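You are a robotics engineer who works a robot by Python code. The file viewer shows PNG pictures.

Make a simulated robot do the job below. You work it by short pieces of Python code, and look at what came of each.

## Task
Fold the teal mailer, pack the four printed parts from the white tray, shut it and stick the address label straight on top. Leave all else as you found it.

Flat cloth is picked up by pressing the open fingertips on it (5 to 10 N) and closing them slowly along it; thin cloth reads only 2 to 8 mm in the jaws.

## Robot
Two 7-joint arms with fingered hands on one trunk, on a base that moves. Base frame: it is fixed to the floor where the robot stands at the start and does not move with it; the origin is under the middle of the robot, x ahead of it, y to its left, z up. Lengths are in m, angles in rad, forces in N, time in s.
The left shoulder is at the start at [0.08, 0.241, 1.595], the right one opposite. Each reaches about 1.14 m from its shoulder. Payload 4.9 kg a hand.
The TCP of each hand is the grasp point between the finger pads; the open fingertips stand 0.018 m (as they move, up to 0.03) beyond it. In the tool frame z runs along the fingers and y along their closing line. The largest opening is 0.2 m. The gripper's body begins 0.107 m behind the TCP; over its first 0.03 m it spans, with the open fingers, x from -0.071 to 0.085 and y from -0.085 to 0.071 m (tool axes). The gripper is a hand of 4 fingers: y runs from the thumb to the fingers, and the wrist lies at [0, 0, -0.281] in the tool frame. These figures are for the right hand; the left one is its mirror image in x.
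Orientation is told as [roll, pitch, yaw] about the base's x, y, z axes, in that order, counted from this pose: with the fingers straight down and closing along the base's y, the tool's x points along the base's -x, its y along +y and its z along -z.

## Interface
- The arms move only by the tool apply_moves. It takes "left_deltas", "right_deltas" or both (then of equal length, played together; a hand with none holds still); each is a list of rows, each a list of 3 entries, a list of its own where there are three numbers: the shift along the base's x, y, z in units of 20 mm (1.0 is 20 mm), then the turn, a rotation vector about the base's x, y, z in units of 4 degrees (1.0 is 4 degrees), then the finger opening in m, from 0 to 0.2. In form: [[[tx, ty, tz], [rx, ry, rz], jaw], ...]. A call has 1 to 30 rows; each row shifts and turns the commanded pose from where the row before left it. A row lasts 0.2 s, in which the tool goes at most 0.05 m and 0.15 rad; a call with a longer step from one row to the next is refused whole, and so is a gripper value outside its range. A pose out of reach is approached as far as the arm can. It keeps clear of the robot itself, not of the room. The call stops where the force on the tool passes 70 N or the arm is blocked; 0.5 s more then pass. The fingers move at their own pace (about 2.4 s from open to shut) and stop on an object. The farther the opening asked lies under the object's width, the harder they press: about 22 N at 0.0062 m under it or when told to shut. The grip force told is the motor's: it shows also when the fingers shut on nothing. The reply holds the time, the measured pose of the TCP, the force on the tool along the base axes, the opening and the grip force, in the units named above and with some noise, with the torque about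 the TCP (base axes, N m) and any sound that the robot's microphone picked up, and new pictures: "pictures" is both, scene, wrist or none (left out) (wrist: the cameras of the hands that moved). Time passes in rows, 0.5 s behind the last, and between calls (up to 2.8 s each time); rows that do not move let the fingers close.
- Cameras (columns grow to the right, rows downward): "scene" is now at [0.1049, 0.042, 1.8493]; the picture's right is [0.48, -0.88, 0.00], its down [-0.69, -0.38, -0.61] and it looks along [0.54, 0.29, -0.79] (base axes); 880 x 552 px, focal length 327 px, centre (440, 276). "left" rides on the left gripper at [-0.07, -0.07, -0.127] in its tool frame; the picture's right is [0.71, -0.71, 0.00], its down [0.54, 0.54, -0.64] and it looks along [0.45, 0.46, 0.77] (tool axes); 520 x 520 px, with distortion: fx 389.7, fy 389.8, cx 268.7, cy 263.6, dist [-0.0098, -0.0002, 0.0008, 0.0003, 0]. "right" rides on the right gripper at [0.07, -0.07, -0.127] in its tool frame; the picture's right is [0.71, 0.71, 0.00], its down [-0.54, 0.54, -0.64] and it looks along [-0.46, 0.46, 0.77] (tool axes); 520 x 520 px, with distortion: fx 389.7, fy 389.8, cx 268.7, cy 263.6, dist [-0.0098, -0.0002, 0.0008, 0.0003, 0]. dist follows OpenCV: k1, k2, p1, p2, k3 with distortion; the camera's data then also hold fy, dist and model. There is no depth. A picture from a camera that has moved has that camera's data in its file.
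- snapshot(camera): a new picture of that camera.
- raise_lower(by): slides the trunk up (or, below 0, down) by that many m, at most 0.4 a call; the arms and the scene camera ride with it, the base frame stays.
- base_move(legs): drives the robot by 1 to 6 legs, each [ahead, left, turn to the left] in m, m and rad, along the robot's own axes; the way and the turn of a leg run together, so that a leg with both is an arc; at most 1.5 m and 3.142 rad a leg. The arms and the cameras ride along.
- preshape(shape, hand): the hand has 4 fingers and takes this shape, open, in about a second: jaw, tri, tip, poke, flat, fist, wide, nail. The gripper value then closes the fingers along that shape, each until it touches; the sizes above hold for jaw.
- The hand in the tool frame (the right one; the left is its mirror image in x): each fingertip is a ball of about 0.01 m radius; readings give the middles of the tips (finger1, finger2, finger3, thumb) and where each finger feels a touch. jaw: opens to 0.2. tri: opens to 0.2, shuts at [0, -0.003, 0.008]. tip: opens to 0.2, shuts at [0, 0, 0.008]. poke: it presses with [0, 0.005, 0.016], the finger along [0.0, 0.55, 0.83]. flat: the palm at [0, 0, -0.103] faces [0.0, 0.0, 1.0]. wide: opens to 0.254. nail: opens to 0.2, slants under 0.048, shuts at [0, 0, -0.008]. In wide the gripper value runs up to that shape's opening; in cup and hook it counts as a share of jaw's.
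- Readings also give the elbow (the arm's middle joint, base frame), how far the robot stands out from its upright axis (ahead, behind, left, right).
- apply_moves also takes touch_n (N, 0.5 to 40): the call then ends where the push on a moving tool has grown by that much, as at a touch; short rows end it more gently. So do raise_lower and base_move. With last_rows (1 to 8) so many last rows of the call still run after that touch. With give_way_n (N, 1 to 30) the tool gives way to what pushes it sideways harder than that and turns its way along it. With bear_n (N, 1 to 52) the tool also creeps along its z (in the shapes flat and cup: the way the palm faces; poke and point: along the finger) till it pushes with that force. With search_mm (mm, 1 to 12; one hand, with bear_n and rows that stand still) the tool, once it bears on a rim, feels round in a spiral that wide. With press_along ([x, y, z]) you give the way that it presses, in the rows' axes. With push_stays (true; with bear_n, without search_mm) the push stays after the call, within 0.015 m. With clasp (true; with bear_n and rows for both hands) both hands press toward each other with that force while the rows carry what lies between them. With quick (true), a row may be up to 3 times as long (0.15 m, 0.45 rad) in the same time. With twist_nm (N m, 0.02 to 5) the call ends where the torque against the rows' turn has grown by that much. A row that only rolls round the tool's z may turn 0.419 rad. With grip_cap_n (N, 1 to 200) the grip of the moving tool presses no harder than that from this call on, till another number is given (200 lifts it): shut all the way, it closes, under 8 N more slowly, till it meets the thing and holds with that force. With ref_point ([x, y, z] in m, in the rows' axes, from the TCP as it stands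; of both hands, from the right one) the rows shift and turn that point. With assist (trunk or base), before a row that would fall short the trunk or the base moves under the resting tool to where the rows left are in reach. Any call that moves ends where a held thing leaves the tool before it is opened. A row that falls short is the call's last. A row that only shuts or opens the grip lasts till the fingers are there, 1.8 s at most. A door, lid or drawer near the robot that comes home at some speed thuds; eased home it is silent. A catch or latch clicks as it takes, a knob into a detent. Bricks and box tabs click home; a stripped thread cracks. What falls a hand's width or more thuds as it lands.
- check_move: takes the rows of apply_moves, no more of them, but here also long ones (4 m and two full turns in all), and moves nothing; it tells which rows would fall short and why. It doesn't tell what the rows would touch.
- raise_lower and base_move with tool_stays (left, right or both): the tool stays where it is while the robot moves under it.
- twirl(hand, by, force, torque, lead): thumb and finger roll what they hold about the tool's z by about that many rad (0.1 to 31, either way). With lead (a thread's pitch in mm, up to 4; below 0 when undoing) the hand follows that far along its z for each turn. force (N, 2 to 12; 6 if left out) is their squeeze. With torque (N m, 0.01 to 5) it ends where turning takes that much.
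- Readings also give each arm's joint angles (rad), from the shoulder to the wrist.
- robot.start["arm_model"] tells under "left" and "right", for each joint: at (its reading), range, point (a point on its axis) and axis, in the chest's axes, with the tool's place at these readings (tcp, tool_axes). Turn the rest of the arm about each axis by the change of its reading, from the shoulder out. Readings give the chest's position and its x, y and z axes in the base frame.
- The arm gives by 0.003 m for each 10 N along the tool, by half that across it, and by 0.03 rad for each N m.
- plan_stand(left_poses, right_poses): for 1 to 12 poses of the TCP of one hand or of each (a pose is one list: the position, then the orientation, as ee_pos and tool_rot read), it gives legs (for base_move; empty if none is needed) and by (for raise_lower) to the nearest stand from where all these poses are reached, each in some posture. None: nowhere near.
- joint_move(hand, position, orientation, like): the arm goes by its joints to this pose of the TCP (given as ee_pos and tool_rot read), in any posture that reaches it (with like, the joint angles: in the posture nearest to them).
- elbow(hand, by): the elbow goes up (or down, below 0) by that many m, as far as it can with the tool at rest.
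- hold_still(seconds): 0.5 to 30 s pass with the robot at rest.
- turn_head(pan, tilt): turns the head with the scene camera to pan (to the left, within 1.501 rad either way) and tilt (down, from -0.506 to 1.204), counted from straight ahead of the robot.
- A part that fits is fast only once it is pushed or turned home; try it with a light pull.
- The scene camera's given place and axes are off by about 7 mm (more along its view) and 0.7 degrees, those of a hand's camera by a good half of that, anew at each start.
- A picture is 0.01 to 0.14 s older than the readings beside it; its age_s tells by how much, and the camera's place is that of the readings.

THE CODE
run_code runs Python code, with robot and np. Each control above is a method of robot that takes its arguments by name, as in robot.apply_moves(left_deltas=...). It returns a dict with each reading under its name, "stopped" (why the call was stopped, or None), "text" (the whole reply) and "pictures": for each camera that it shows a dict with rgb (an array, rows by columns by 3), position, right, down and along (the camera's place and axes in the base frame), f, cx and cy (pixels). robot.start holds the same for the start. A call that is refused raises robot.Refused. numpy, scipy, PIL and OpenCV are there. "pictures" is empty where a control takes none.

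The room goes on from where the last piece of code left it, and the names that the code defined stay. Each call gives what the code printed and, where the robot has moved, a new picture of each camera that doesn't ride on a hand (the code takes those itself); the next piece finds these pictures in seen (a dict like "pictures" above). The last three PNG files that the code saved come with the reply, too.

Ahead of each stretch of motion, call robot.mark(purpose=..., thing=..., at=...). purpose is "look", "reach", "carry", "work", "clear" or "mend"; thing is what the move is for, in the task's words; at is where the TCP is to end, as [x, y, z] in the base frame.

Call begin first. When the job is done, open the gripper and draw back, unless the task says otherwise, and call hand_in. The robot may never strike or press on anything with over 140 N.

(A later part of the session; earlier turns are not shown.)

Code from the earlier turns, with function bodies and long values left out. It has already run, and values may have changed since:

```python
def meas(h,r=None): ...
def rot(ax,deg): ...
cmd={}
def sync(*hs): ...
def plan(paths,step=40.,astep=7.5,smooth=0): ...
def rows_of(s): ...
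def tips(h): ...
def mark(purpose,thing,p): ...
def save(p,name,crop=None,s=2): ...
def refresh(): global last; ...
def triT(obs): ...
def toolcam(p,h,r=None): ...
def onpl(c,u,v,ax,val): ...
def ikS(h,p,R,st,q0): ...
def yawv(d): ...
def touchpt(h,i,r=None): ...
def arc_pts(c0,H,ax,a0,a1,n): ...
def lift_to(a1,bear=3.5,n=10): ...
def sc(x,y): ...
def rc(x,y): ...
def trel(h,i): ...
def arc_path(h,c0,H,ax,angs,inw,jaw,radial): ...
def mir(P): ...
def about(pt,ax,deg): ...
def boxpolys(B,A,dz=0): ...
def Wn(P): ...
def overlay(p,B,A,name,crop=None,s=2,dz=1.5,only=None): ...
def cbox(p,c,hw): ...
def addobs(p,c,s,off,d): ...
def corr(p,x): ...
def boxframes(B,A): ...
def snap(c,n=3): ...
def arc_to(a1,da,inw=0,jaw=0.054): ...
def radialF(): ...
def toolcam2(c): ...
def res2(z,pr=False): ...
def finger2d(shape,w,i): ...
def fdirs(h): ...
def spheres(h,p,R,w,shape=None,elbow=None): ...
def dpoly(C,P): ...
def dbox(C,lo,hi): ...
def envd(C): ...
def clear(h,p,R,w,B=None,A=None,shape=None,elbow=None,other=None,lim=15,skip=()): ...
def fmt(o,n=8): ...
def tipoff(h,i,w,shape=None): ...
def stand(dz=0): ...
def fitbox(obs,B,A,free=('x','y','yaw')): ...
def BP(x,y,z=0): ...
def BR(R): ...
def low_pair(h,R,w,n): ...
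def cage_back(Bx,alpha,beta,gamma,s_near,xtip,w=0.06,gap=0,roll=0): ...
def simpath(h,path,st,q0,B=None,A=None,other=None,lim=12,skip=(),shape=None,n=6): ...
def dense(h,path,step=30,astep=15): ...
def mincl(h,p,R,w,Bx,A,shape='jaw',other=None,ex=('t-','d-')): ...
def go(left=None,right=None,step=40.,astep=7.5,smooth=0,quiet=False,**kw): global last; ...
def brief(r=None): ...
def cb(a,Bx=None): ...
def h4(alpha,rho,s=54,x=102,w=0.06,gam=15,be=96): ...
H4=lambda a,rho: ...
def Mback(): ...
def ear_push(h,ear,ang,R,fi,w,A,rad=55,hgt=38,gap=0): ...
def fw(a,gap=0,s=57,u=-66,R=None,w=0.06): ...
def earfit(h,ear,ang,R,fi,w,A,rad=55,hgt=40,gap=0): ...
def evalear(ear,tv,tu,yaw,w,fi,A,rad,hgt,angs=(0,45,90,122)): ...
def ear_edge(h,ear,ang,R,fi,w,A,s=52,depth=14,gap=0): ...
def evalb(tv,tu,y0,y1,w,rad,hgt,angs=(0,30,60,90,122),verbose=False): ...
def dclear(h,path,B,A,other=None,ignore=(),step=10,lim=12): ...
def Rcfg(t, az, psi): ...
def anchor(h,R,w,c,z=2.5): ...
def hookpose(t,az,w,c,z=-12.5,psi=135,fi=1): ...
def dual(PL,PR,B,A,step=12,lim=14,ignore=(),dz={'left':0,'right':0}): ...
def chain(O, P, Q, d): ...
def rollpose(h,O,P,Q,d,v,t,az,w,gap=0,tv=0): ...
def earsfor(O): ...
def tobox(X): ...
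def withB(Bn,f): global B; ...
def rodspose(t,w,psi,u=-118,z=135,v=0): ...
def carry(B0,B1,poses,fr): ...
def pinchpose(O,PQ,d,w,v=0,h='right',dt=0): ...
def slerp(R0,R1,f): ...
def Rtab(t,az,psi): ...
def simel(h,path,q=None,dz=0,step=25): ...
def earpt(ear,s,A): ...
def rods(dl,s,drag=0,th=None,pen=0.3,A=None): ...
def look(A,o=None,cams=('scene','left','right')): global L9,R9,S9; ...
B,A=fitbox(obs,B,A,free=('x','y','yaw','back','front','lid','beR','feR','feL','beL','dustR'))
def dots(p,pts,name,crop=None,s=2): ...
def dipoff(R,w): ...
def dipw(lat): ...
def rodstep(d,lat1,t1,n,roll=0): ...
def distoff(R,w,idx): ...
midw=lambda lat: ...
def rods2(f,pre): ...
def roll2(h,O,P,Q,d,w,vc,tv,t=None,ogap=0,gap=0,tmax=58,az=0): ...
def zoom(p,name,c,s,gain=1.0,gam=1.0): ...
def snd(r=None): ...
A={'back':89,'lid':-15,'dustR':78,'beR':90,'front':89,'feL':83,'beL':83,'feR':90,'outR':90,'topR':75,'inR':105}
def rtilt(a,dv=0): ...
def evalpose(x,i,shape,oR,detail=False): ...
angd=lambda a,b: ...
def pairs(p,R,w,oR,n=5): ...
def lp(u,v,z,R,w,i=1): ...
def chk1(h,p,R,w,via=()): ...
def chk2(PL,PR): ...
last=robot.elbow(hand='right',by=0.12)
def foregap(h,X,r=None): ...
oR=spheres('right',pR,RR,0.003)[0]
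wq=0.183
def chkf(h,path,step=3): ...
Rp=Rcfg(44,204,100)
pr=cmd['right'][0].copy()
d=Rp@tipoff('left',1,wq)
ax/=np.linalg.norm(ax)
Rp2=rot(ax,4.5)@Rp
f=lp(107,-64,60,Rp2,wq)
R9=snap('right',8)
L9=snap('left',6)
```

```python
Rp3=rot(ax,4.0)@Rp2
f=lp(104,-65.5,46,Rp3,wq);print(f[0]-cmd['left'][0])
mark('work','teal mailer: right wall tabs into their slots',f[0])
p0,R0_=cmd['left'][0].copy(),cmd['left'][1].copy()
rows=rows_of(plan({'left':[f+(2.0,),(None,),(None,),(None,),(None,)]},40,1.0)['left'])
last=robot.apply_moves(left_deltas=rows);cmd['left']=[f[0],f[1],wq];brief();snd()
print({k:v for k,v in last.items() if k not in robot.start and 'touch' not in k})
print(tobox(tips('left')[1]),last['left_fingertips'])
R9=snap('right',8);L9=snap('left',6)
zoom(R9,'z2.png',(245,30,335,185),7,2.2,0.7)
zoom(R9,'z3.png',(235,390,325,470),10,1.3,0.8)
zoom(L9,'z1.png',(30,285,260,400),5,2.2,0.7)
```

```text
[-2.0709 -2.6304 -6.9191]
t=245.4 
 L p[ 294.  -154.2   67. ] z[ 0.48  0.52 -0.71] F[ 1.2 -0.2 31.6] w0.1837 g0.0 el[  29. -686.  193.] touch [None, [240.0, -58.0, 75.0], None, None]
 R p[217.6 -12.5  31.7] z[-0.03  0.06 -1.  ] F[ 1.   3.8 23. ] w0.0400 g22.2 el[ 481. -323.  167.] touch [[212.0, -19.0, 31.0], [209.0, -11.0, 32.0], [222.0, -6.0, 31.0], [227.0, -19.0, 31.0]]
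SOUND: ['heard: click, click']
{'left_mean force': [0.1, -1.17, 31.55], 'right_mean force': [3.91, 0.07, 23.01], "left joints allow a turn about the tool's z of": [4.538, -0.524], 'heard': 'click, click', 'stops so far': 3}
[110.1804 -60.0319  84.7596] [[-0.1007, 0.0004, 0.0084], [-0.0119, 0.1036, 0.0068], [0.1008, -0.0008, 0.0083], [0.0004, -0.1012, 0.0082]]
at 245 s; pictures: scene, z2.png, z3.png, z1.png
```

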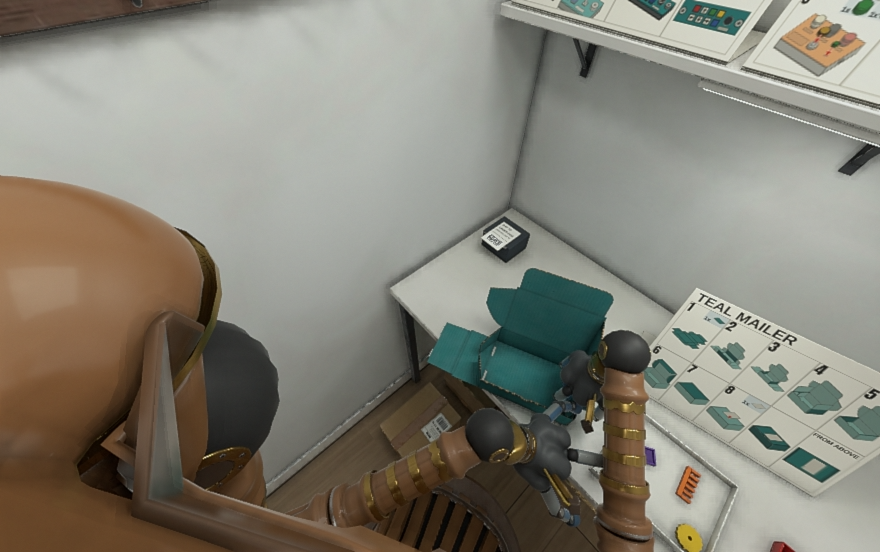

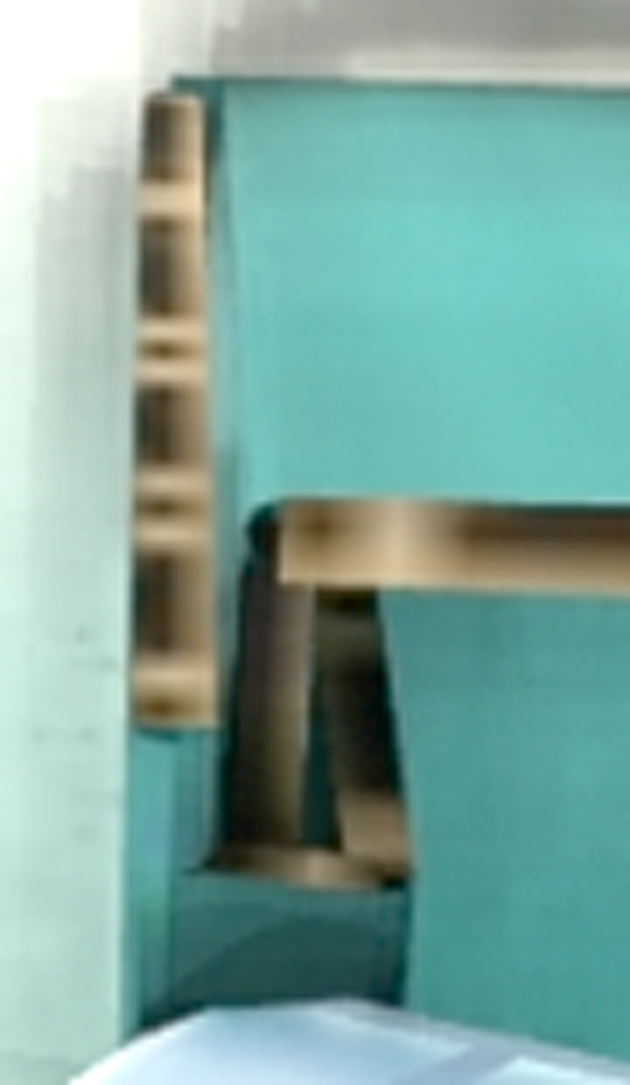

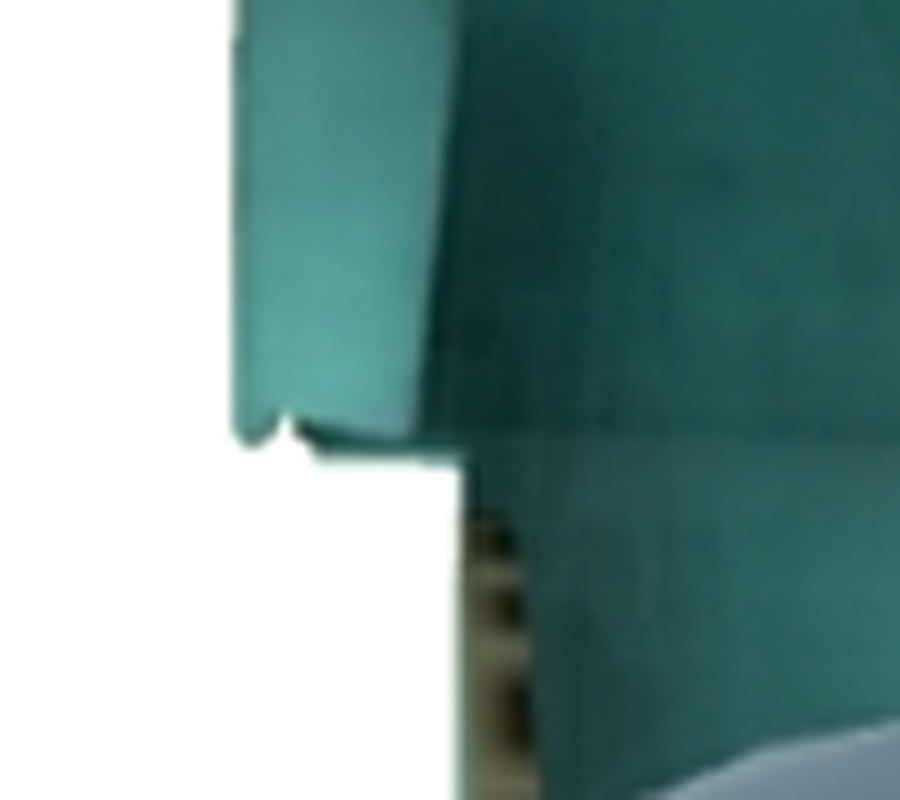

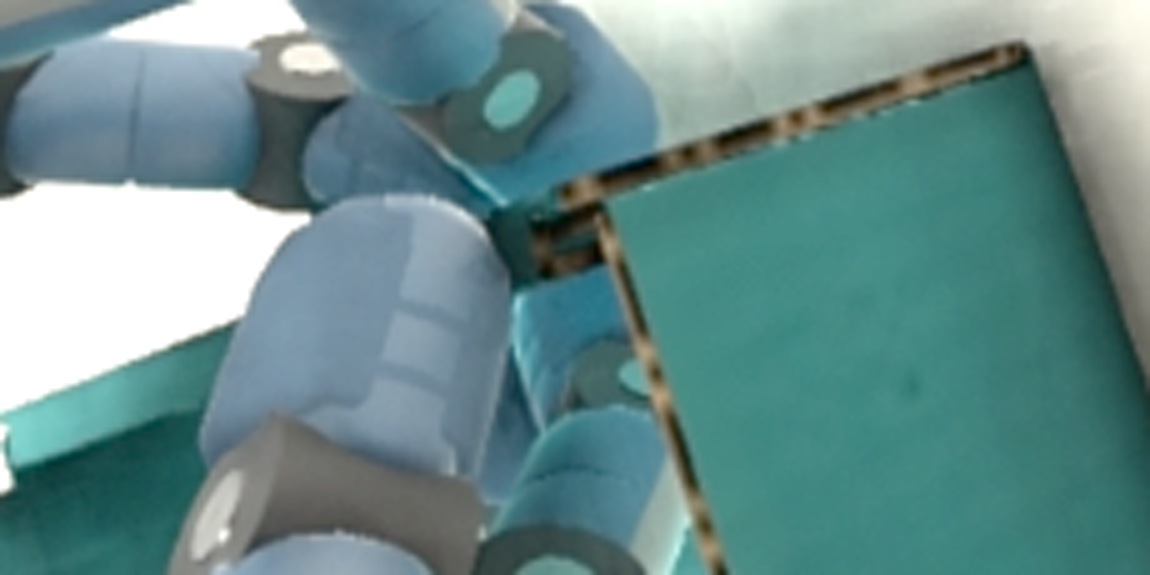

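```python
S9=snap('scene',6);save(S9,'s9.png',(420,300,540,420),8)
A={'back':86,'lid':-14,'dustR':85,'beR':90,'front':86,'feL':58,'beL':58,'feR':90,'outR':90,'topR':85,'inR':95}
overlay(S9,B,A,'s9o.png',(420,300,540,420),8)
q=np.array(last['left_joint angles'])
print('hook/raise')
specs=[(0,0,0,95,-56,80,-10,.13,12),(0,0,0,56,-56,80,-10,.13,12),(10,3,3,55,-56,80,-10,.13,0),(25,8,8,55,-56,76,-10,.12,0),(40,10,10,55,-56,70,-9,.11,0),(55,10,10,55,-48,63,-7,.10,0),(68,10,10,55,-12,60,-3,.10,0)]
wps=[rollpose('left',*s_[:8],gap=s_[8]) for s_ in specs]
q=ikS('left',wps[0][0][0],wps[0][0][1],stand(),np.array([-0.3,-0.14,0.54,1.9,1.29,-1.75,-0.6]))[1]
for wp,Ax in wps:
    e,q,el,wr=ikS('left',wp[0],wp[1],stand(),q);print(wp[0].round(),e,q,el,wr,fmt(clear('left',*wp,B,{**A,**Ax},None,el,None,lim=14),5))
print(robot.start['arm_model']['left'] if False else [j for j in (robot.start['arm_model']['left'].get('joints') or [])][:0])
am=robot.start['arm_model']['left'];print([np.round(j['range'],2).tolist() for j in am['joints']] if 'joints' in am else am.keys())
```

```text
hook/raise
[-105. -289.  -74.] 0.0 [-0.18 -0.19  0.88  1.29  1.36 -1.94 -1.29] [   0. -606.  171.] [-330. -450.  -25.] 
[ -70. -272.  -74.] 0.0 [-0.16 -0.26  0.72  1.35  1.45 -1.82 -1.26] [  10. -630.  175.] [-295. -433.  -25.] f2m-inL:4 f2d-inL:5 f2t-inL:10
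[ -69. -271.  -33.] 0.0 [-0.14 -0.31  0.68  1.5   1.5  -1.81 -1.15] [  19. -651.  179.] [-294. -432.   16.] f2d-inL:-2 f2t-inL:-1 f2m-inL:-1
[ -62. -264.   16.] 0.0 [-0.12 -0.38  0.63  1.72  1.51 -1.77 -1.  ] [  29. -677.  187.] [-283. -423.   84.] f2t-inL:-0 f2d-inL:2 f2m-inL:5
[ -47. -254.   54.] 0.0 [-0.13 -0.41  0.59  1.91  1.44 -1.73 -0.85] [  32. -691.  191.] [-264. -404.  150.] f2t-inL:0 f2d-inL:4 f2m-inL:8
[ -32. -234.   82.] 0.0 [-0.17 -0.4   0.56  2.06  1.33 -1.74 -0.7 ] [  26. -684.  189.] [-242. -368.  210.] f2t-inL:-0 f2d-inL:5 f2m-inL:10
[ -27. -190.   97.] 0.0 [-0.22 -0.27  0.57  2.05  1.23 -1.82 -0.64] [  10. -631.  175.] [-241. -306.  237.] f2t-inL:0 f2d-inL:6 f2m-inL:12
[]
dict_keys(['at', 'range', 'point', 'axis', 'slides', 'tcp', 'tool_axes'])
at 245 s; pictures: s9.png, s9o.png
```

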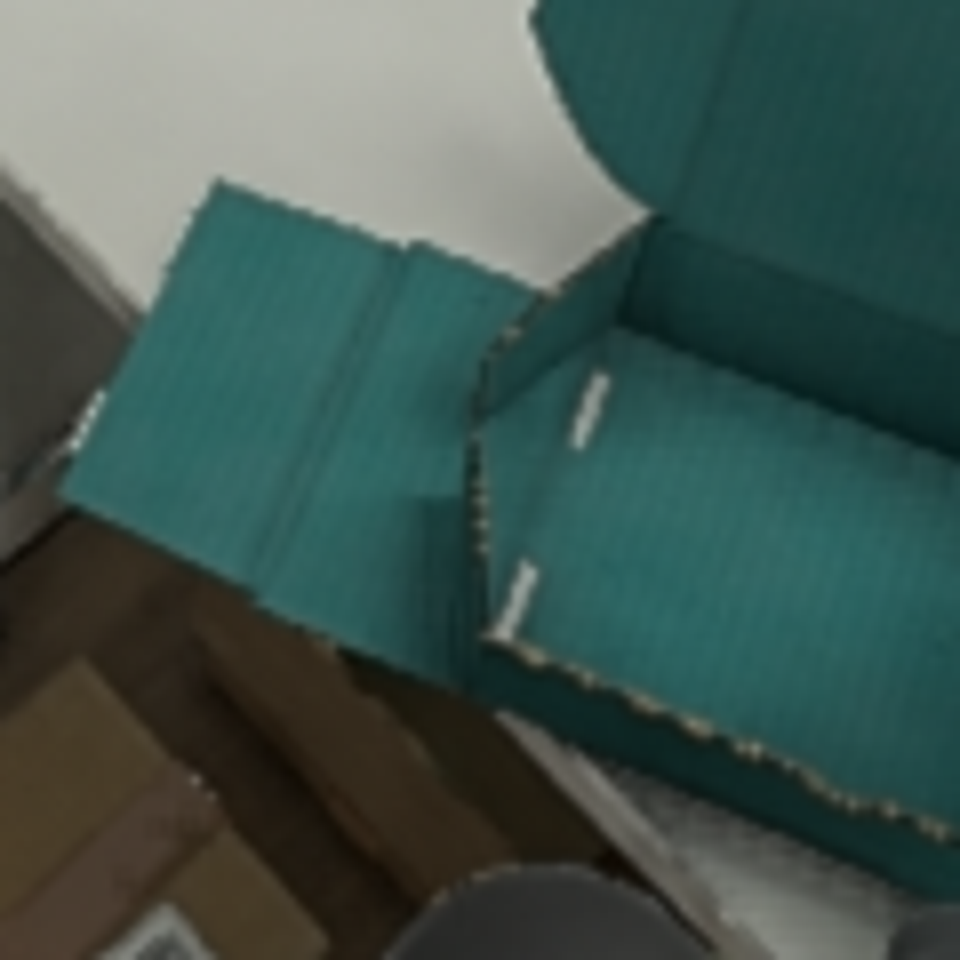

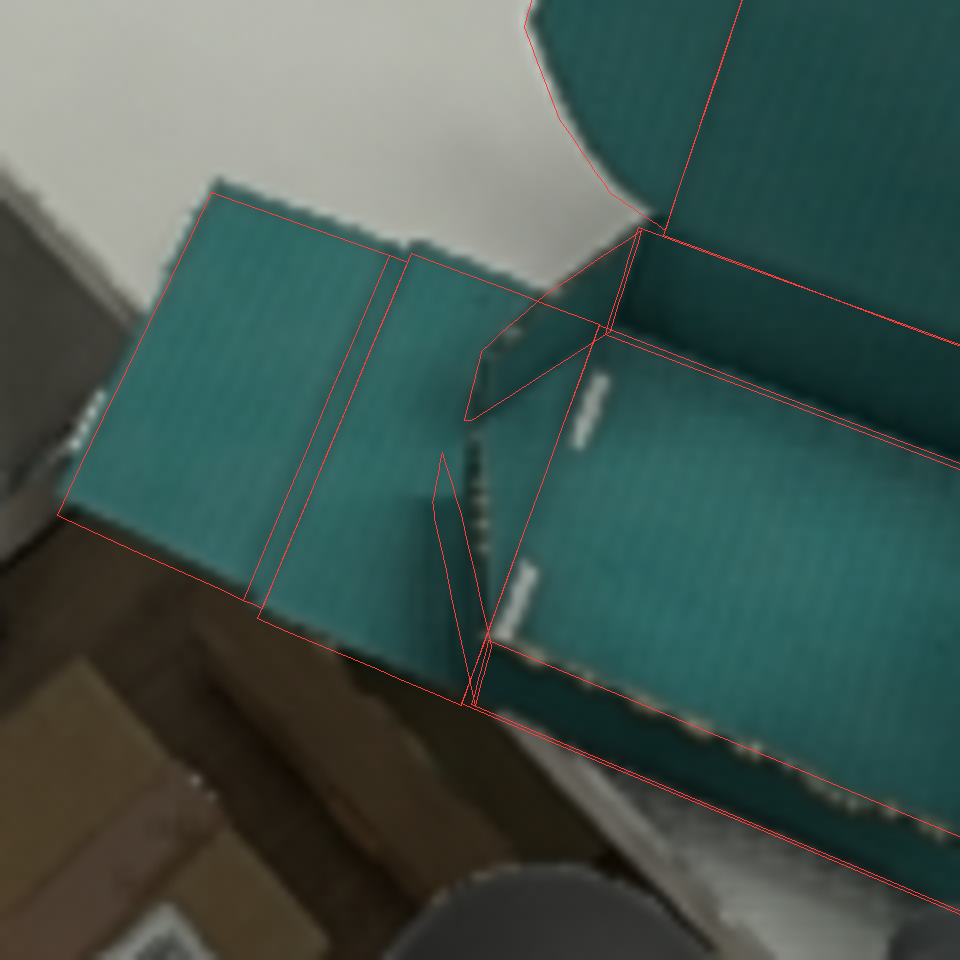

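```python
A.update(feL=68,beL=60)
def pairpose(h,R,w,u,v,z,low=True):
    o=np.array([R@tipoff(h,i,w) for i in range(4)]);i=np.argsort(o[:,2]);i=i[:2] if low else i[2:]
    return (BP(u,v,z)-o[i].mean(0),R,w)
Re=Rcfg(68,180,45);we=0.12
pR,RR=meas('right');oR=spheres('right',pR,RR,0.003)[0]
PL=[lp(109,-64,97,Rp,wq),lp(68,-82,100,Rp,wq),lp(-20,-62,135,Rcfg(54,196,80),0.15),pairpose('left',Rcfg(66,183,52),we,-135,-12,104),pairpose('left',Re,we,-152,0,80),pairpose('left',Re,we,-146,0,46)]
sv=[x.copy() if hasattr(x,'copy') else x for x in cmd['left']]
cmd['left']=[PL[0][0],PL[0][1],wq]
seq=plan({'left':PL[1:]},12,4,2)['left'];o={};g=[]
for s_ in seq:
    for k,v in clear('left',s_[0],s_[1],s_[2],B,A,None,None,oR,lim=20).items(): o[k]=min(o.get(k,99),v)
    g.append(min(foregap('right',s_[0]+s_[1]@tipoff('left',i,s_[2])) for i in (0,3)))
print(fmt(o,14),'foregap',min(g))
q=simel('left',PL[1:]+[pairpose('left',Re,we,-66,0,42)])
cmd['left']=sv
print(fmt(clear('left',*pairpose('left',Re,we,-66,0,42),B,{**A,'feL':160,'beL':160},None,None,oR,lim=25),14))
for az in (-10,-18,-25):
    print('az',az)
    for s_ in [(0,0,0,90,-70,80,az,.13,14),(0,0,0,56,-56,80,az,.13,12),(25,8,8,55,-56,76,az,.12,0)]:
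        wp,Ax=rollpose('left',*s_[:8],gap=s_[8]);e,q2,el,wr=ikS('left',wp[0],wp[1],stand(),q);print('  ',wp[0].round(),e,q2,el,wr,fmt(clear('left',*wp,B,{**A,**Ax},None,el,None,lim=25),5))
```

```text
f3m-front:-13 f3t-front:-12 f3d-front:-12 f3m-feL:-9 f3d-feL:-3 f3t-beL:3 f2m-hand:6 f3t-feL:7 f4t-feL:8 f2t-hand:9 f2d-hand:9 f2t-topR:11 f2t-inR:11 f2p-hand:11 foregap 96.02515073057768
left max err 0.0 q4max 2.41 q6min -1.79 q7 -0.67..0.93 elbow u -32..29 wrist u min -247
f3t-beL:-3 f4t-feL:-3 f3m-beL:-2 f4m-feL:-2 f3d-beL:-2 f4d-feL:-2 f4m-front:6 f3m-back:6 f3p-back:9 f3p-beL:9 f4p-front:9 f4p-feL:9 f4d-front:10 f3d-back:10
az -10
   [ -95. -299.  -76.] 0.0 [-0.45 -0.33  0.94  1.31  1.56 -1.78 -1.29] [ -23. -660.  184.] [-319. -460.  -27.] f2t-inL:21
   [ -70. -272.  -74.] 0.0 [-0.42 -0.33  0.83  1.35  1.58 -1.71 -1.25] [ -17. -659.  183.] [-295. -433.  -25.] f2m-inL:4 f2d-inL:5 f2t-inL:10
   [ -62. -264.   16.] 0.0 [-0.37 -0.46  0.73  1.72  1.62 -1.63 -1.  ] [  -8. -711.  200.] [-283. -423.   84.] f2t-inL:-0 f2d-inL:2 f2m-inL:5
az -18
   [ -87. -296.  -76.] 0.0 [-0.3  -0.4   0.77  1.38  1.65 -1.63 -1.27] [   1. -690.  191.] [-288. -487.  -27.] f2t-inL:21
   [ -63. -269.  -74.] 0.0 [-0.29 -0.41  0.68  1.42  1.67 -1.55 -1.24] [   5. -691.  192.] [-263. -460.  -25.] f2m-inL:4 f2d-inL:5 f2t-inL:10
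   [ -54. -262.   16.] 0.0 [-0.26 -0.53  0.62  1.78  1.65 -1.47 -0.99] [  15. -741.  212.] [-252. -450.   84.] f2t-inL:0 f2d-inL:2 f2m-inL:6
az -25
   [ -81. -293.  -76.] 0.0 [-0.19 -0.46  0.65  1.44  1.71 -1.51 -1.26] [  24. -711.  199.] [-257. -507.  -27.] f2t-inL:21
   [ -57. -266.  -74.] 0.0 [-0.19 -0.46  0.56  1.48  1.72 -1.42 -1.25] [  27. -712.  199.] [-232. -479.  -25.] f2m-inL:3 f2d-inL:5 f2t-inL:10
   [ -48. -259.   16.] 0.0 [-0.18 -0.59  0.52  1.83  1.67 -1.34 -0.99] [  39. -761.  223.] [-221. -470.   84.] f2t-inL:0 f2d-inL:2 f2m-inL:5
at 245 s; pictures: none, as the robot has not moved
```

```python
PL=[lp(109,-64,98,Rp,wq),lp(66,-84,104,Rp,wq),lp(-35,-160,70,Rcfg(54,196,80),0.15,i=2),pairpose('left',Rcfg(64,184,54),we,-125,-62,118),pairpose('left',Re,we,-156,-4,98),pairpose('left',Re,we,-152,0,56)]
sv=[x.copy() if hasattr(x,'copy') else x for x in cmd['left']]
cmd['left']=[PL[0][0],PL[0][1],wq]
seq=plan({'left':PL[1:]},12,4,2)['left'];o={};g=[]
for s_ in seq:
    for k,v in clear('left',s_[0],s_[1],s_[2],B,A,None,None,oR,lim=20).items(): o[k]=min(o.get(k,99),v)
    g.append(min(foregap('right',s_[0]+s_[1]@tipoff('left',i,s_[2])) for i in (0,3)))
print(fmt(o,14),'foregap',min(g))
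q=simel('left',PL[1:]);cmd['left']=sv
if min(o.values())>4:
    mark('reach','teal mailer: left ears',PL[-1][0])
    go(left=[PL[0]+(14,),PL[1]+(24,)]+[w_+(36,) for w_ in PL[2:5]]+[PL[5]+(24,)],smooth=1,astep=6.5);snd()
    look(A)
```

```text
f2m-hand:6 f3t-beL:8 f2t-hand:9 f2d-hand:9 f2p-hand:11 f2t-topR:12 f2t-inR:12 f2t-outR:13 f4t-feL:14 f3t-front:14 f3d-front:15 f2t-feR:16 f3m-front:16 f3t-table:16 foregap 88.54056566223501
left max err 0.0 q4max 2.48 q6min -1.79 q7 -0.64..0.93 elbow u -48..29 wrist u min -249
  NOTE {'left hand out of reach, approached as far as the arm can': 'row 2 (row 2: the arm would meet the other arm; short by 0.012 m and 0.052 rad)', 'the right forearm leant on something, up to 7 N': ''}
  FELL SHORT runk travel left (down, up): [-0.483, 0.357]
robot x, y, heading: [0.2544, 0.0233, 0.633]
stands out: [0.569, 0.3, 0.37, 0.34]
chest position: [0.2572, 0.0226, 1.465]
chest axes: [[0.806, 0.592, 0.0002], [-0.592, 0.806, 0.0001], [-0.0001, -0.0003, 1.0]]
head pan, tilt: [0.496, 0.906]
stops so far: 3
t=246.3 short
 L p[ 294.9 -151.7   71.9] z[ 0.48  0.52 -0.71] F[ 1.2  6.8 16.3] w0.1832 g0.0 el[  27. -678.  187.] touch [[329.0, -152.0, 189.0], [239.0, -59.0, 76.0], None, None]
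 R p[217.4 -12.4  31.6] z[-0.03  0.06 -1.  ] F[ 0.2  0.8 21.9] w0.0400 g21.9 el[ 484. -322.  171.] touch [[211.0, -19.0, 31.0], [208.0, -12.0, 33.0], [222.0, -6.0, 30.0], [228.0, -19.0, 31.0]]
SOUND: []
at 246 s; pictures: scene, s9o.png, l9o.png, r9o.png
```

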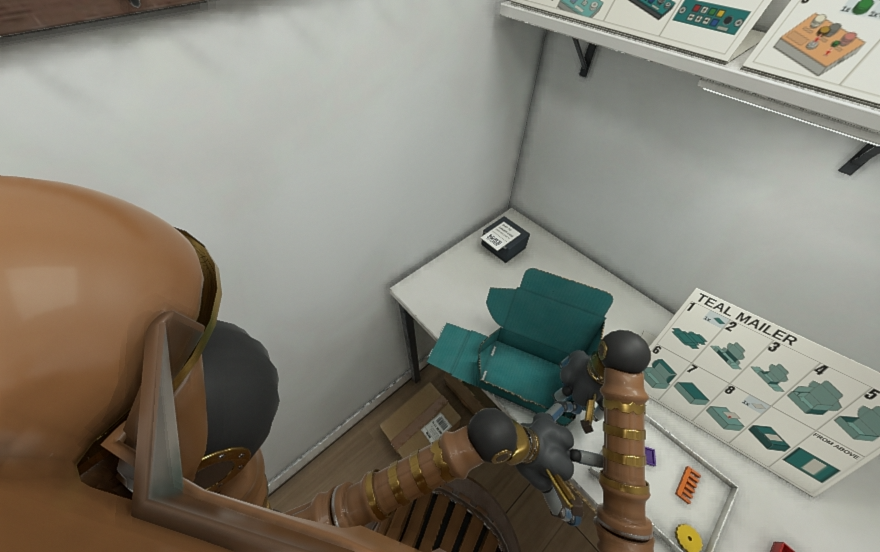

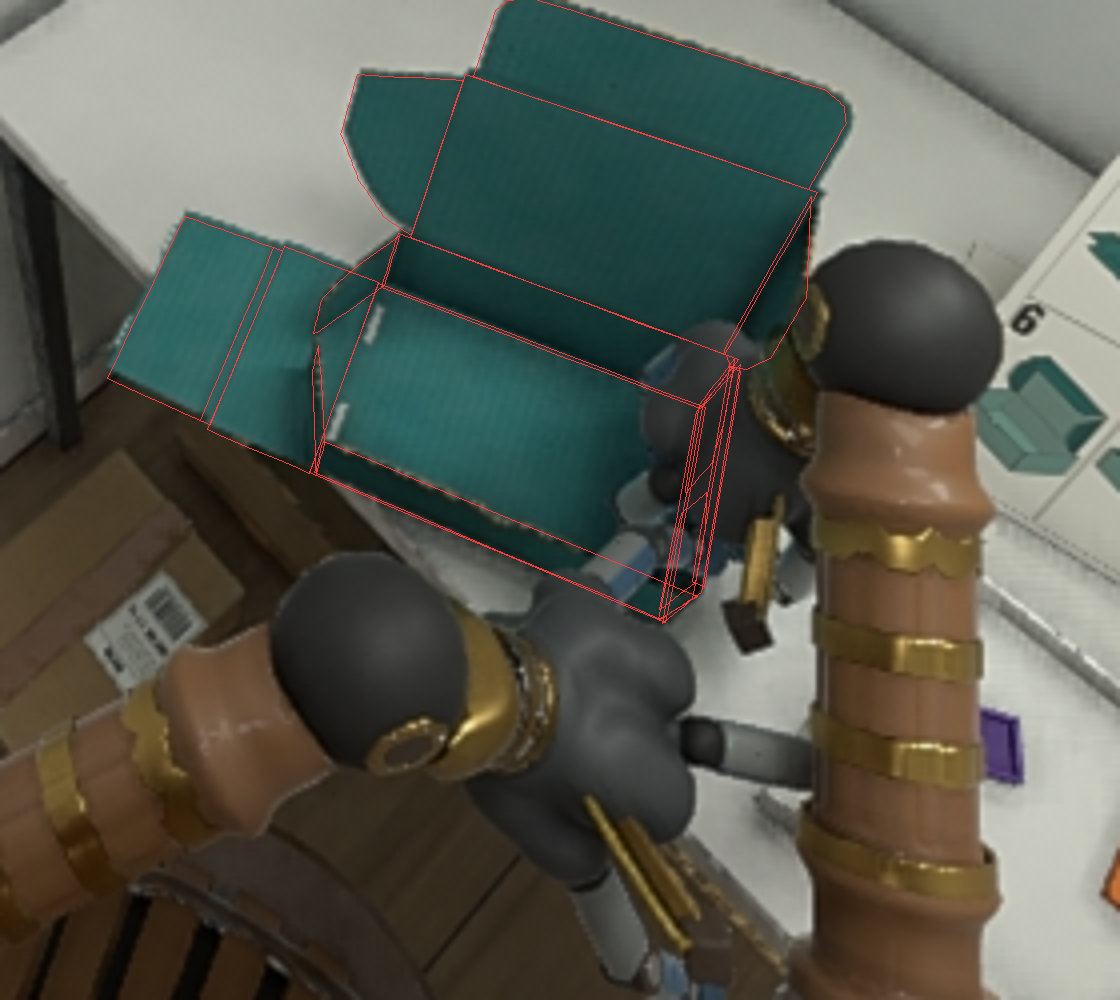

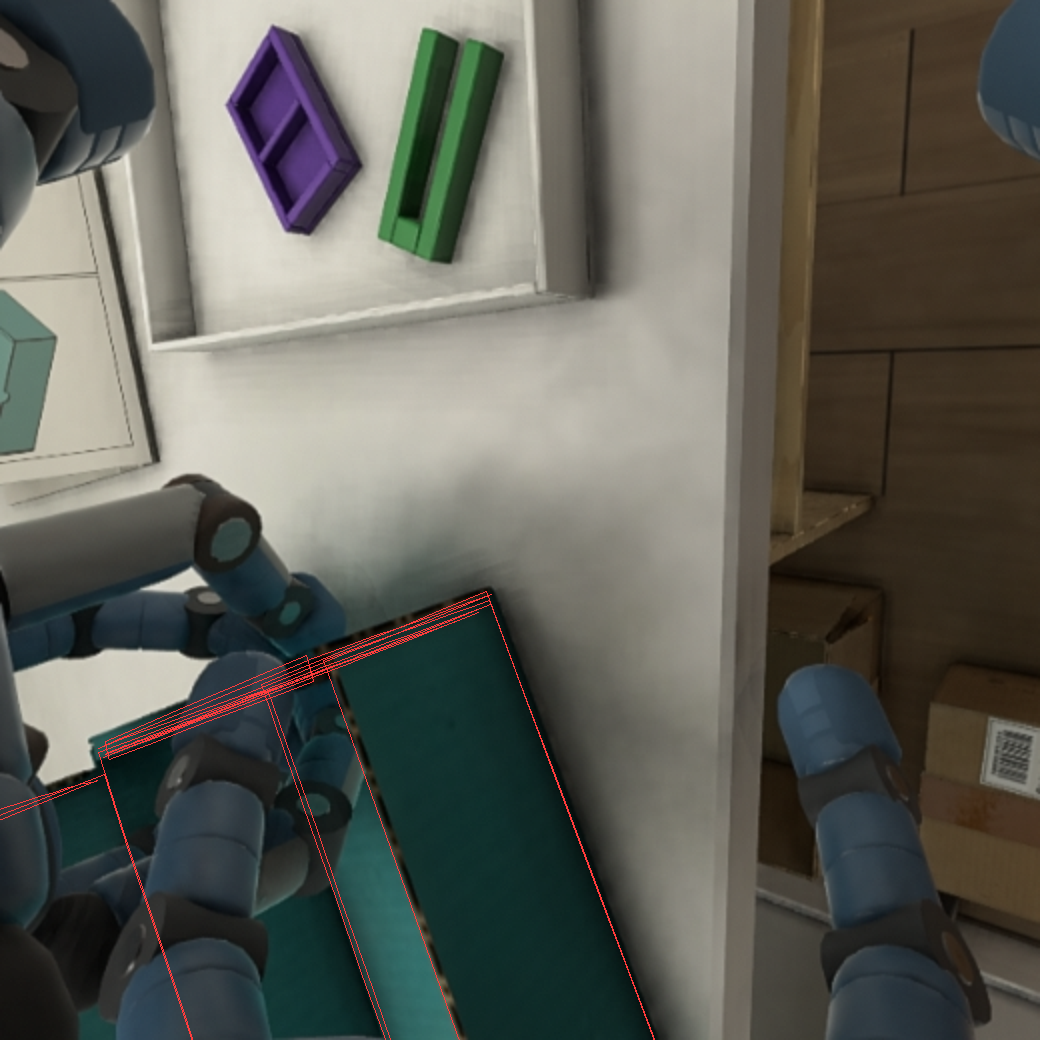

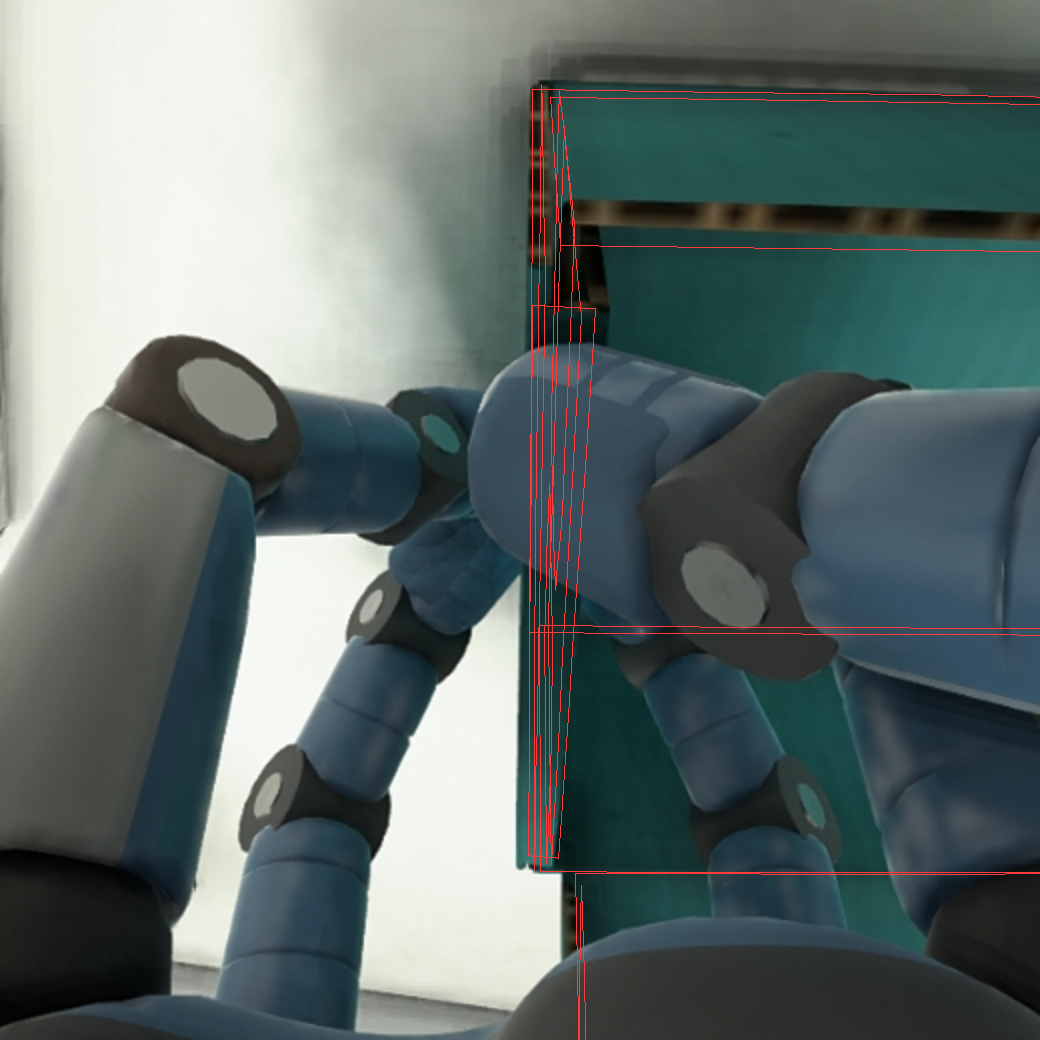

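```python
mark('mend','right elbow clear of the left hand',meas('right')[0])
last=robot.elbow(hand='right',by=0.12);brief();print({k:v for k,v in last.items() if k not in robot.start and 'touch' not in k});print(last['right_joint angles'],last['left_moment'],last['left_fingertips'])
```

```text
t=247.4 
 L p[ 296.6 -150.5   74.7] z[ 0.48  0.51 -0.71] F[ 3.9  7.6 23.3] w0.1838 g0.1 el[  25. -676.  190.] touch [None, [238.0, -59.0, 76.0], None, None]
 R p[217.2 -11.2  31.1] z[-0.03  0.06 -1.  ] F[-0.9  0.9 22.9] w0.0400 g22.7 el[ 541. -266.  183.] touch [[212.0, -17.0, 32.0], [208.0, -10.0, 32.0], [221.0, -6.0, 29.0], [226.0, -17.0, 30.0]]
{'right hand out of reach, approached as far as the arm can': 'row 1', 'the right forearm leant on something, up to 7 N': '', 'stops so far': 3}
[-1.864, -0.284, 1.395, 2.047, 0.272, -1.92, -0.293] [1.78, -1.56, -0.81] [[-0.1023, 0.0, 0.0082], [-0.0043, 0.1012, 0.008], [0.1008, -0.0008, 0.0083], [0.0007, -0.101, 0.0083]]
at 247 s; pictures: scene
```

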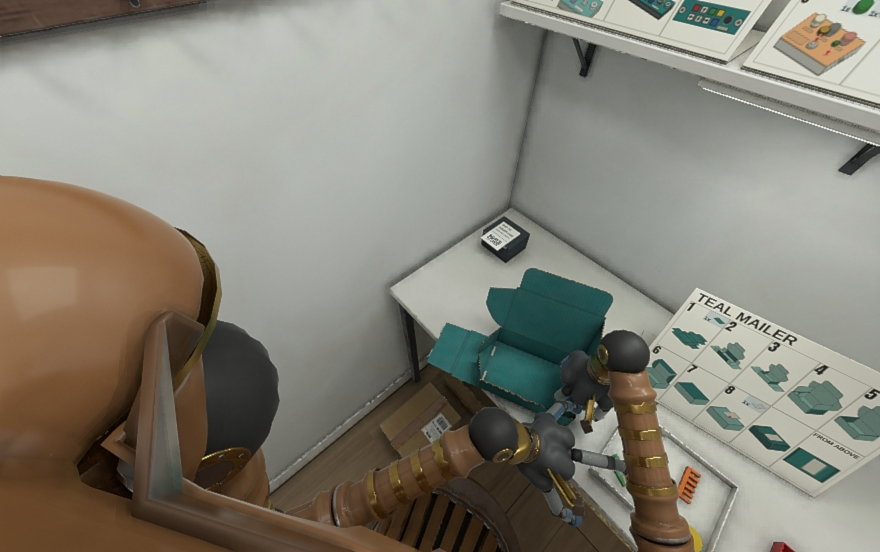

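```python
cmd['left']=sv
s1=plan({'left':[PL[0]+(14,),PL[1]+(24,)]},40,6.5,1)['left'][1];print(s1[0],meas('left')[0],angd(s1[1],meas('left')[1]))
cmd['left']=[s1[0],s1[1],wq]
Rq=Rcfg(44,204,97)
PL[0]=lp(108,-64,95,Rq,wq);PL[1]=lp(66,-80,100,Rq,wq)
P=[PL[0]+(14,),PL[1]+(24,)]+[w_+(36,) for w_ in PL[2:5]]
seq=plan({'left':P},40,6.5,1)['left'];r=robot.check_move(left_deltas=rows_of(seq));print(len(seq),r['text'][:200])
if r['text'].startswith('every'):
    mark('reach','teal mailer: left ears',PL[4][0])
    go(left=P,smooth=1,astep=6.5);snd()
    look(A)
```

```text
[ 298.2578 -154.275    62.1993] [ 296.5619 -150.5347   74.7   ] 5.004437525604238
16 every row is in reach
left fingertips at the last pose, as now bent (base frame): [[0.534, 0.337, 1.061], [0.64, 0.43, 1.063], [0.606, 0.473, 0.928], [0.499, 0.379, 0.928]]
t=251.5 
 L p[ -14.2 -124.6  146.9] z[ 0.84  0.4  -0.38] F[ 0.7 -0.3  0.6] w0.1201 g0.1 el[ -38. -588.  172.] 
 R p[217.  -10.8  30.7] z[-0.03  0.06 -1.  ] F[ 3.  -0.8 21.7] w0.0401 g22.2 el[ 540. -265.  184.] touch [[213.0, -18.0, 29.0], [208.0, -9.0, 32.0], [221.0, -5.0, 30.0], [227.0, -17.0, 31.0]]
SOUND: []
at 252 s; pictures: scene, s9o.png, l9o.png, r9o.png
```

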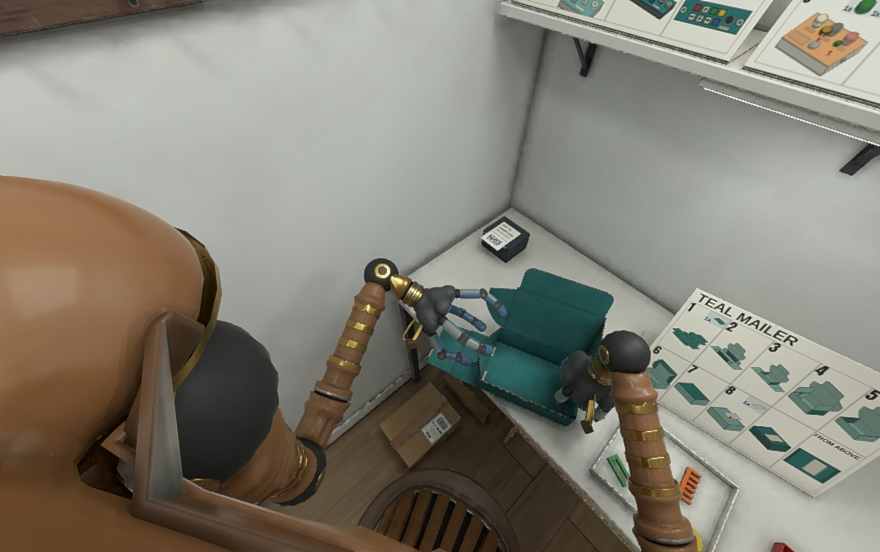

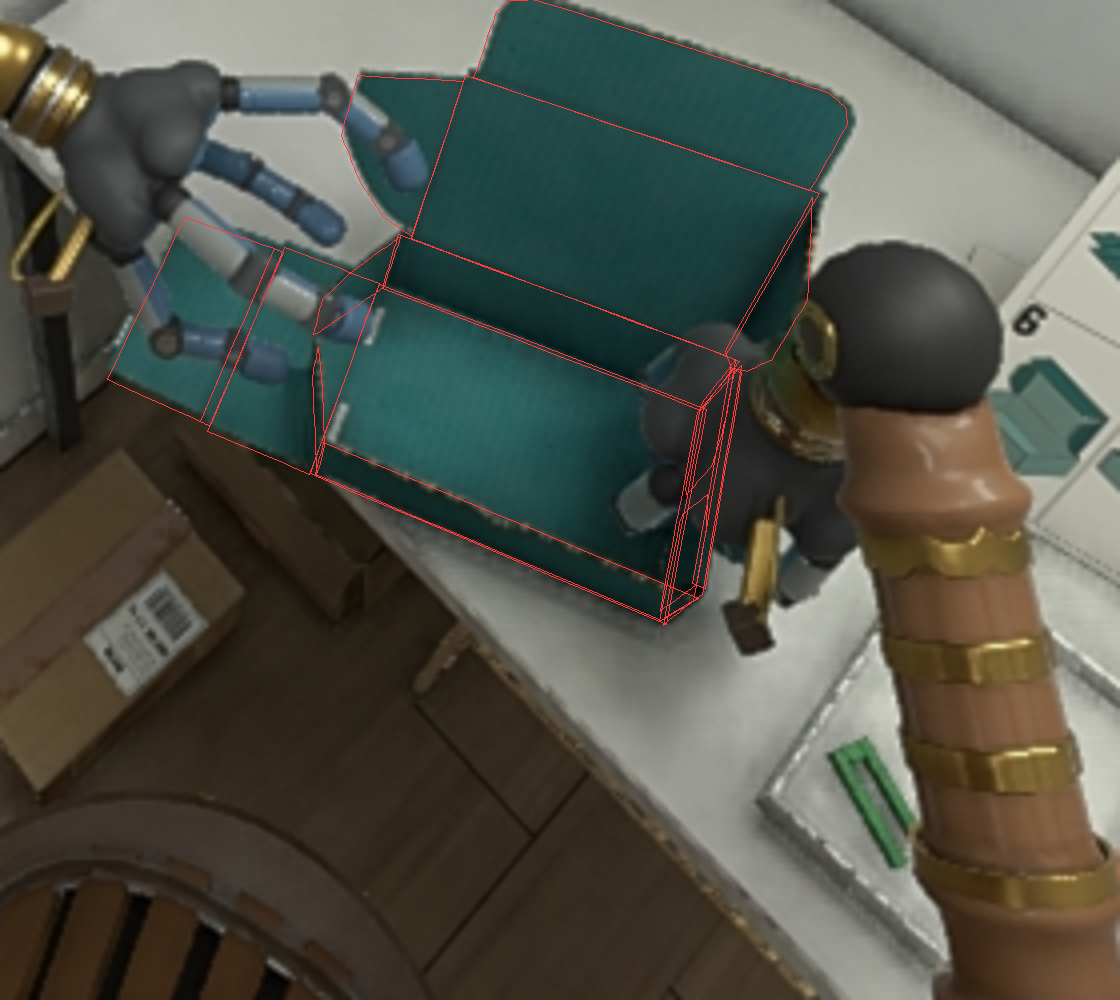

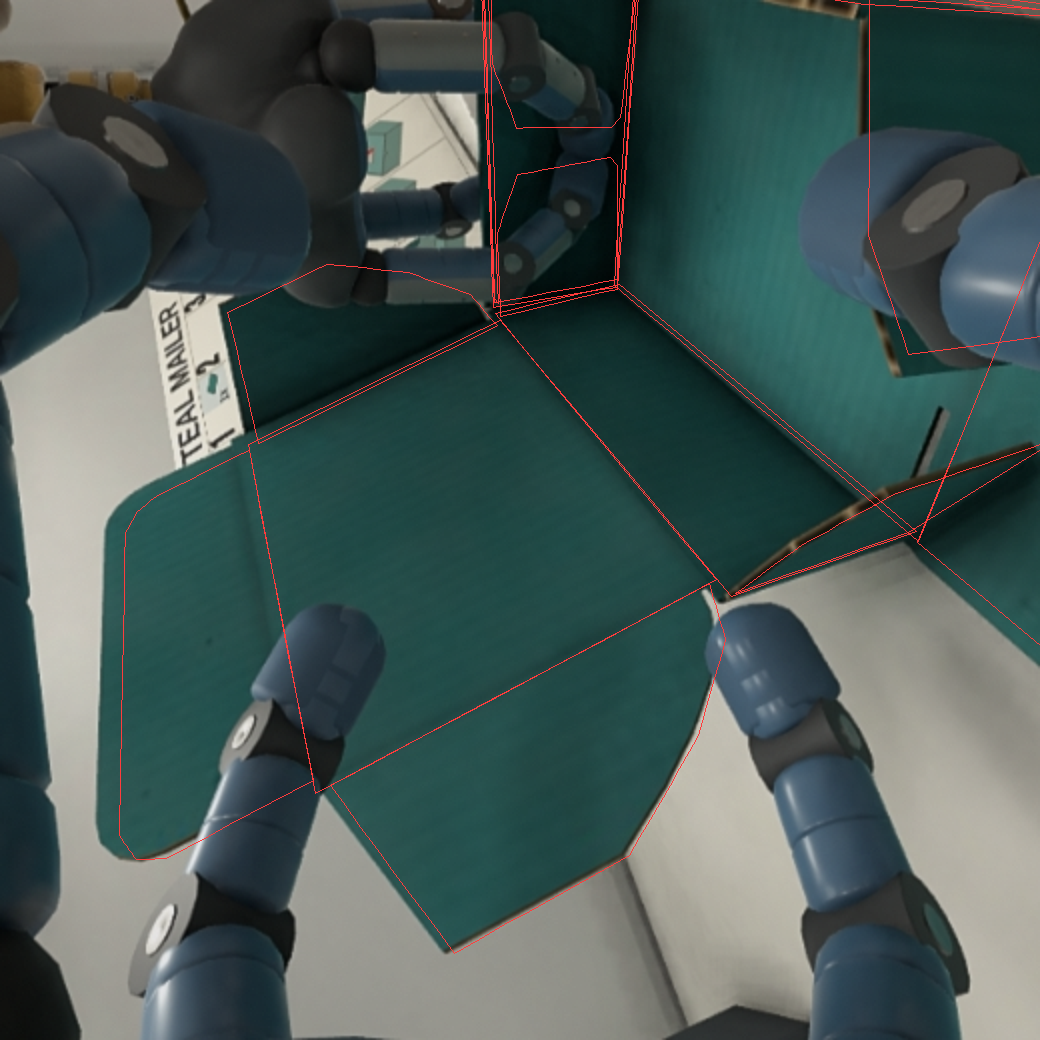

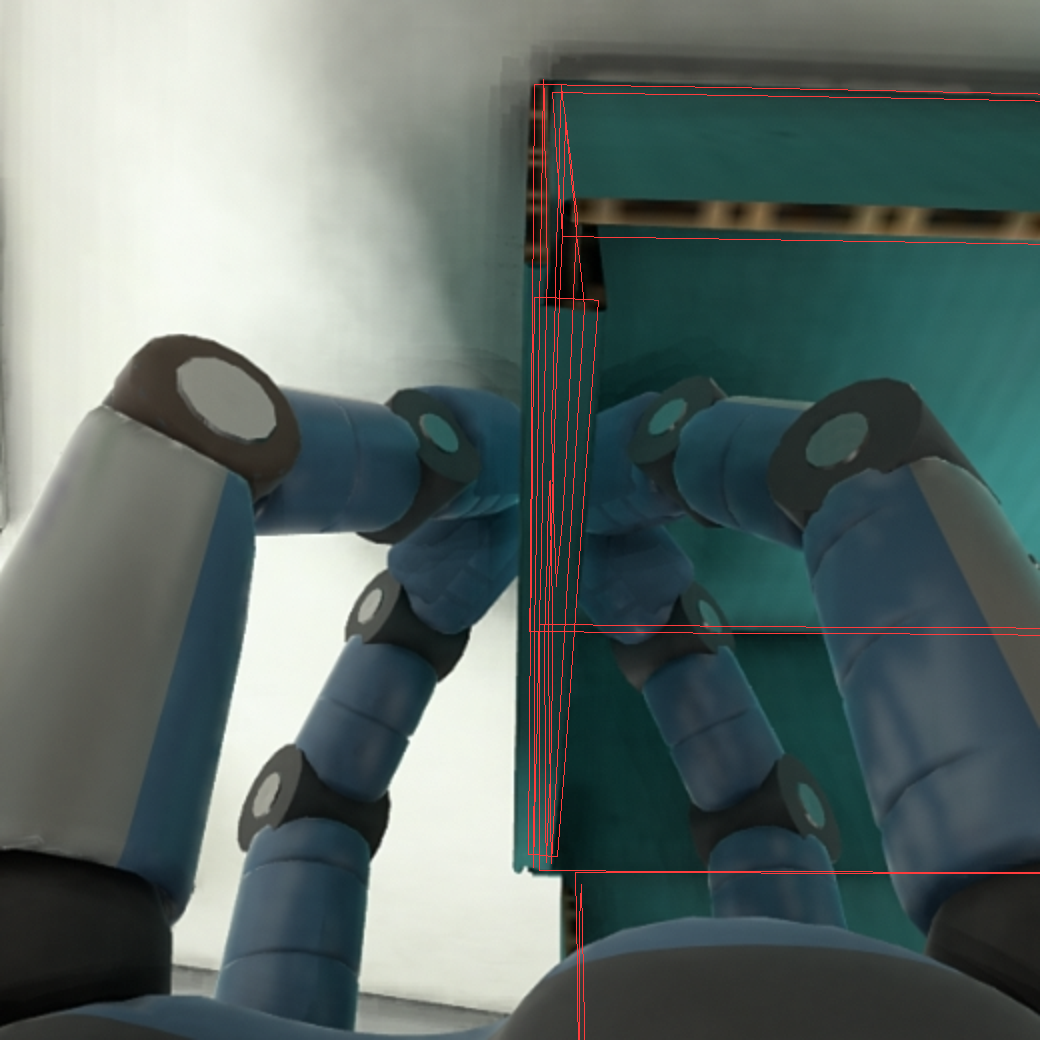

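```python
sync('left');cmd['left'][2]=we
c=BP(112,0.5,0);B=[c[0]-112*np.cos(np.radians(25.2)),c[1]-112*np.sin(np.radians(25.2)),25.2];print(B);Rb=BR(np.eye(3))
A.update(front=84,back=86,lid=-14,feL=70,beL=60)
Re=Rcfg(68,180,45)
P=[pairpose('left',Re,we,-150,0,60)+(22,),pairpose('left',Re,we,-130,0,44)+(14,),pairpose('left',Re,we,-64,0,42)+(12,),(None,)]
mark('work','teal mailer: crease the left ears',P[2][0])
go(left=P,smooth=1);snd();print([tobox(t_).round() for t_ in tips('left')])
look(A,cams=('scene','left'));save(S9,'s9.png',(420,300,540,420),8)
```

```text
[np.float64(114.43828545387595), np.float64(-58.58532924818073), 25.2]
t=254.2 
 L p[ 66.  -82.3  91.3] z[ 0.84  0.4  -0.38] F[-0.8 -0.9 -0.7] w0.1197 g0.0 el[ -41. -589.  172.] touch [None, None, [7.0, -33.0, 42.0], [82.0, -141.0, 40.0]]
 R p[217.  -10.8  30.7] z[-0.03  0.06 -1.  ] F[ 2.1 -0.4 21.7] w0.0401 g22.1 el[ 540. -265.  184.] touch [[212.0, -18.0, 29.0], [208.0, -9.0, 31.0], [222.0, -5.0, 30.0], [227.0, -17.0, 30.0]]
SOUND: []
[array([-28., -51., 135.]), array([-27.,  49., 133.]), array([-66.,  49.,  42.]), array([-65., -49.,  43.])]
at 254 s; pictures: scene, s9o.png, l9o.png, s9.png
```

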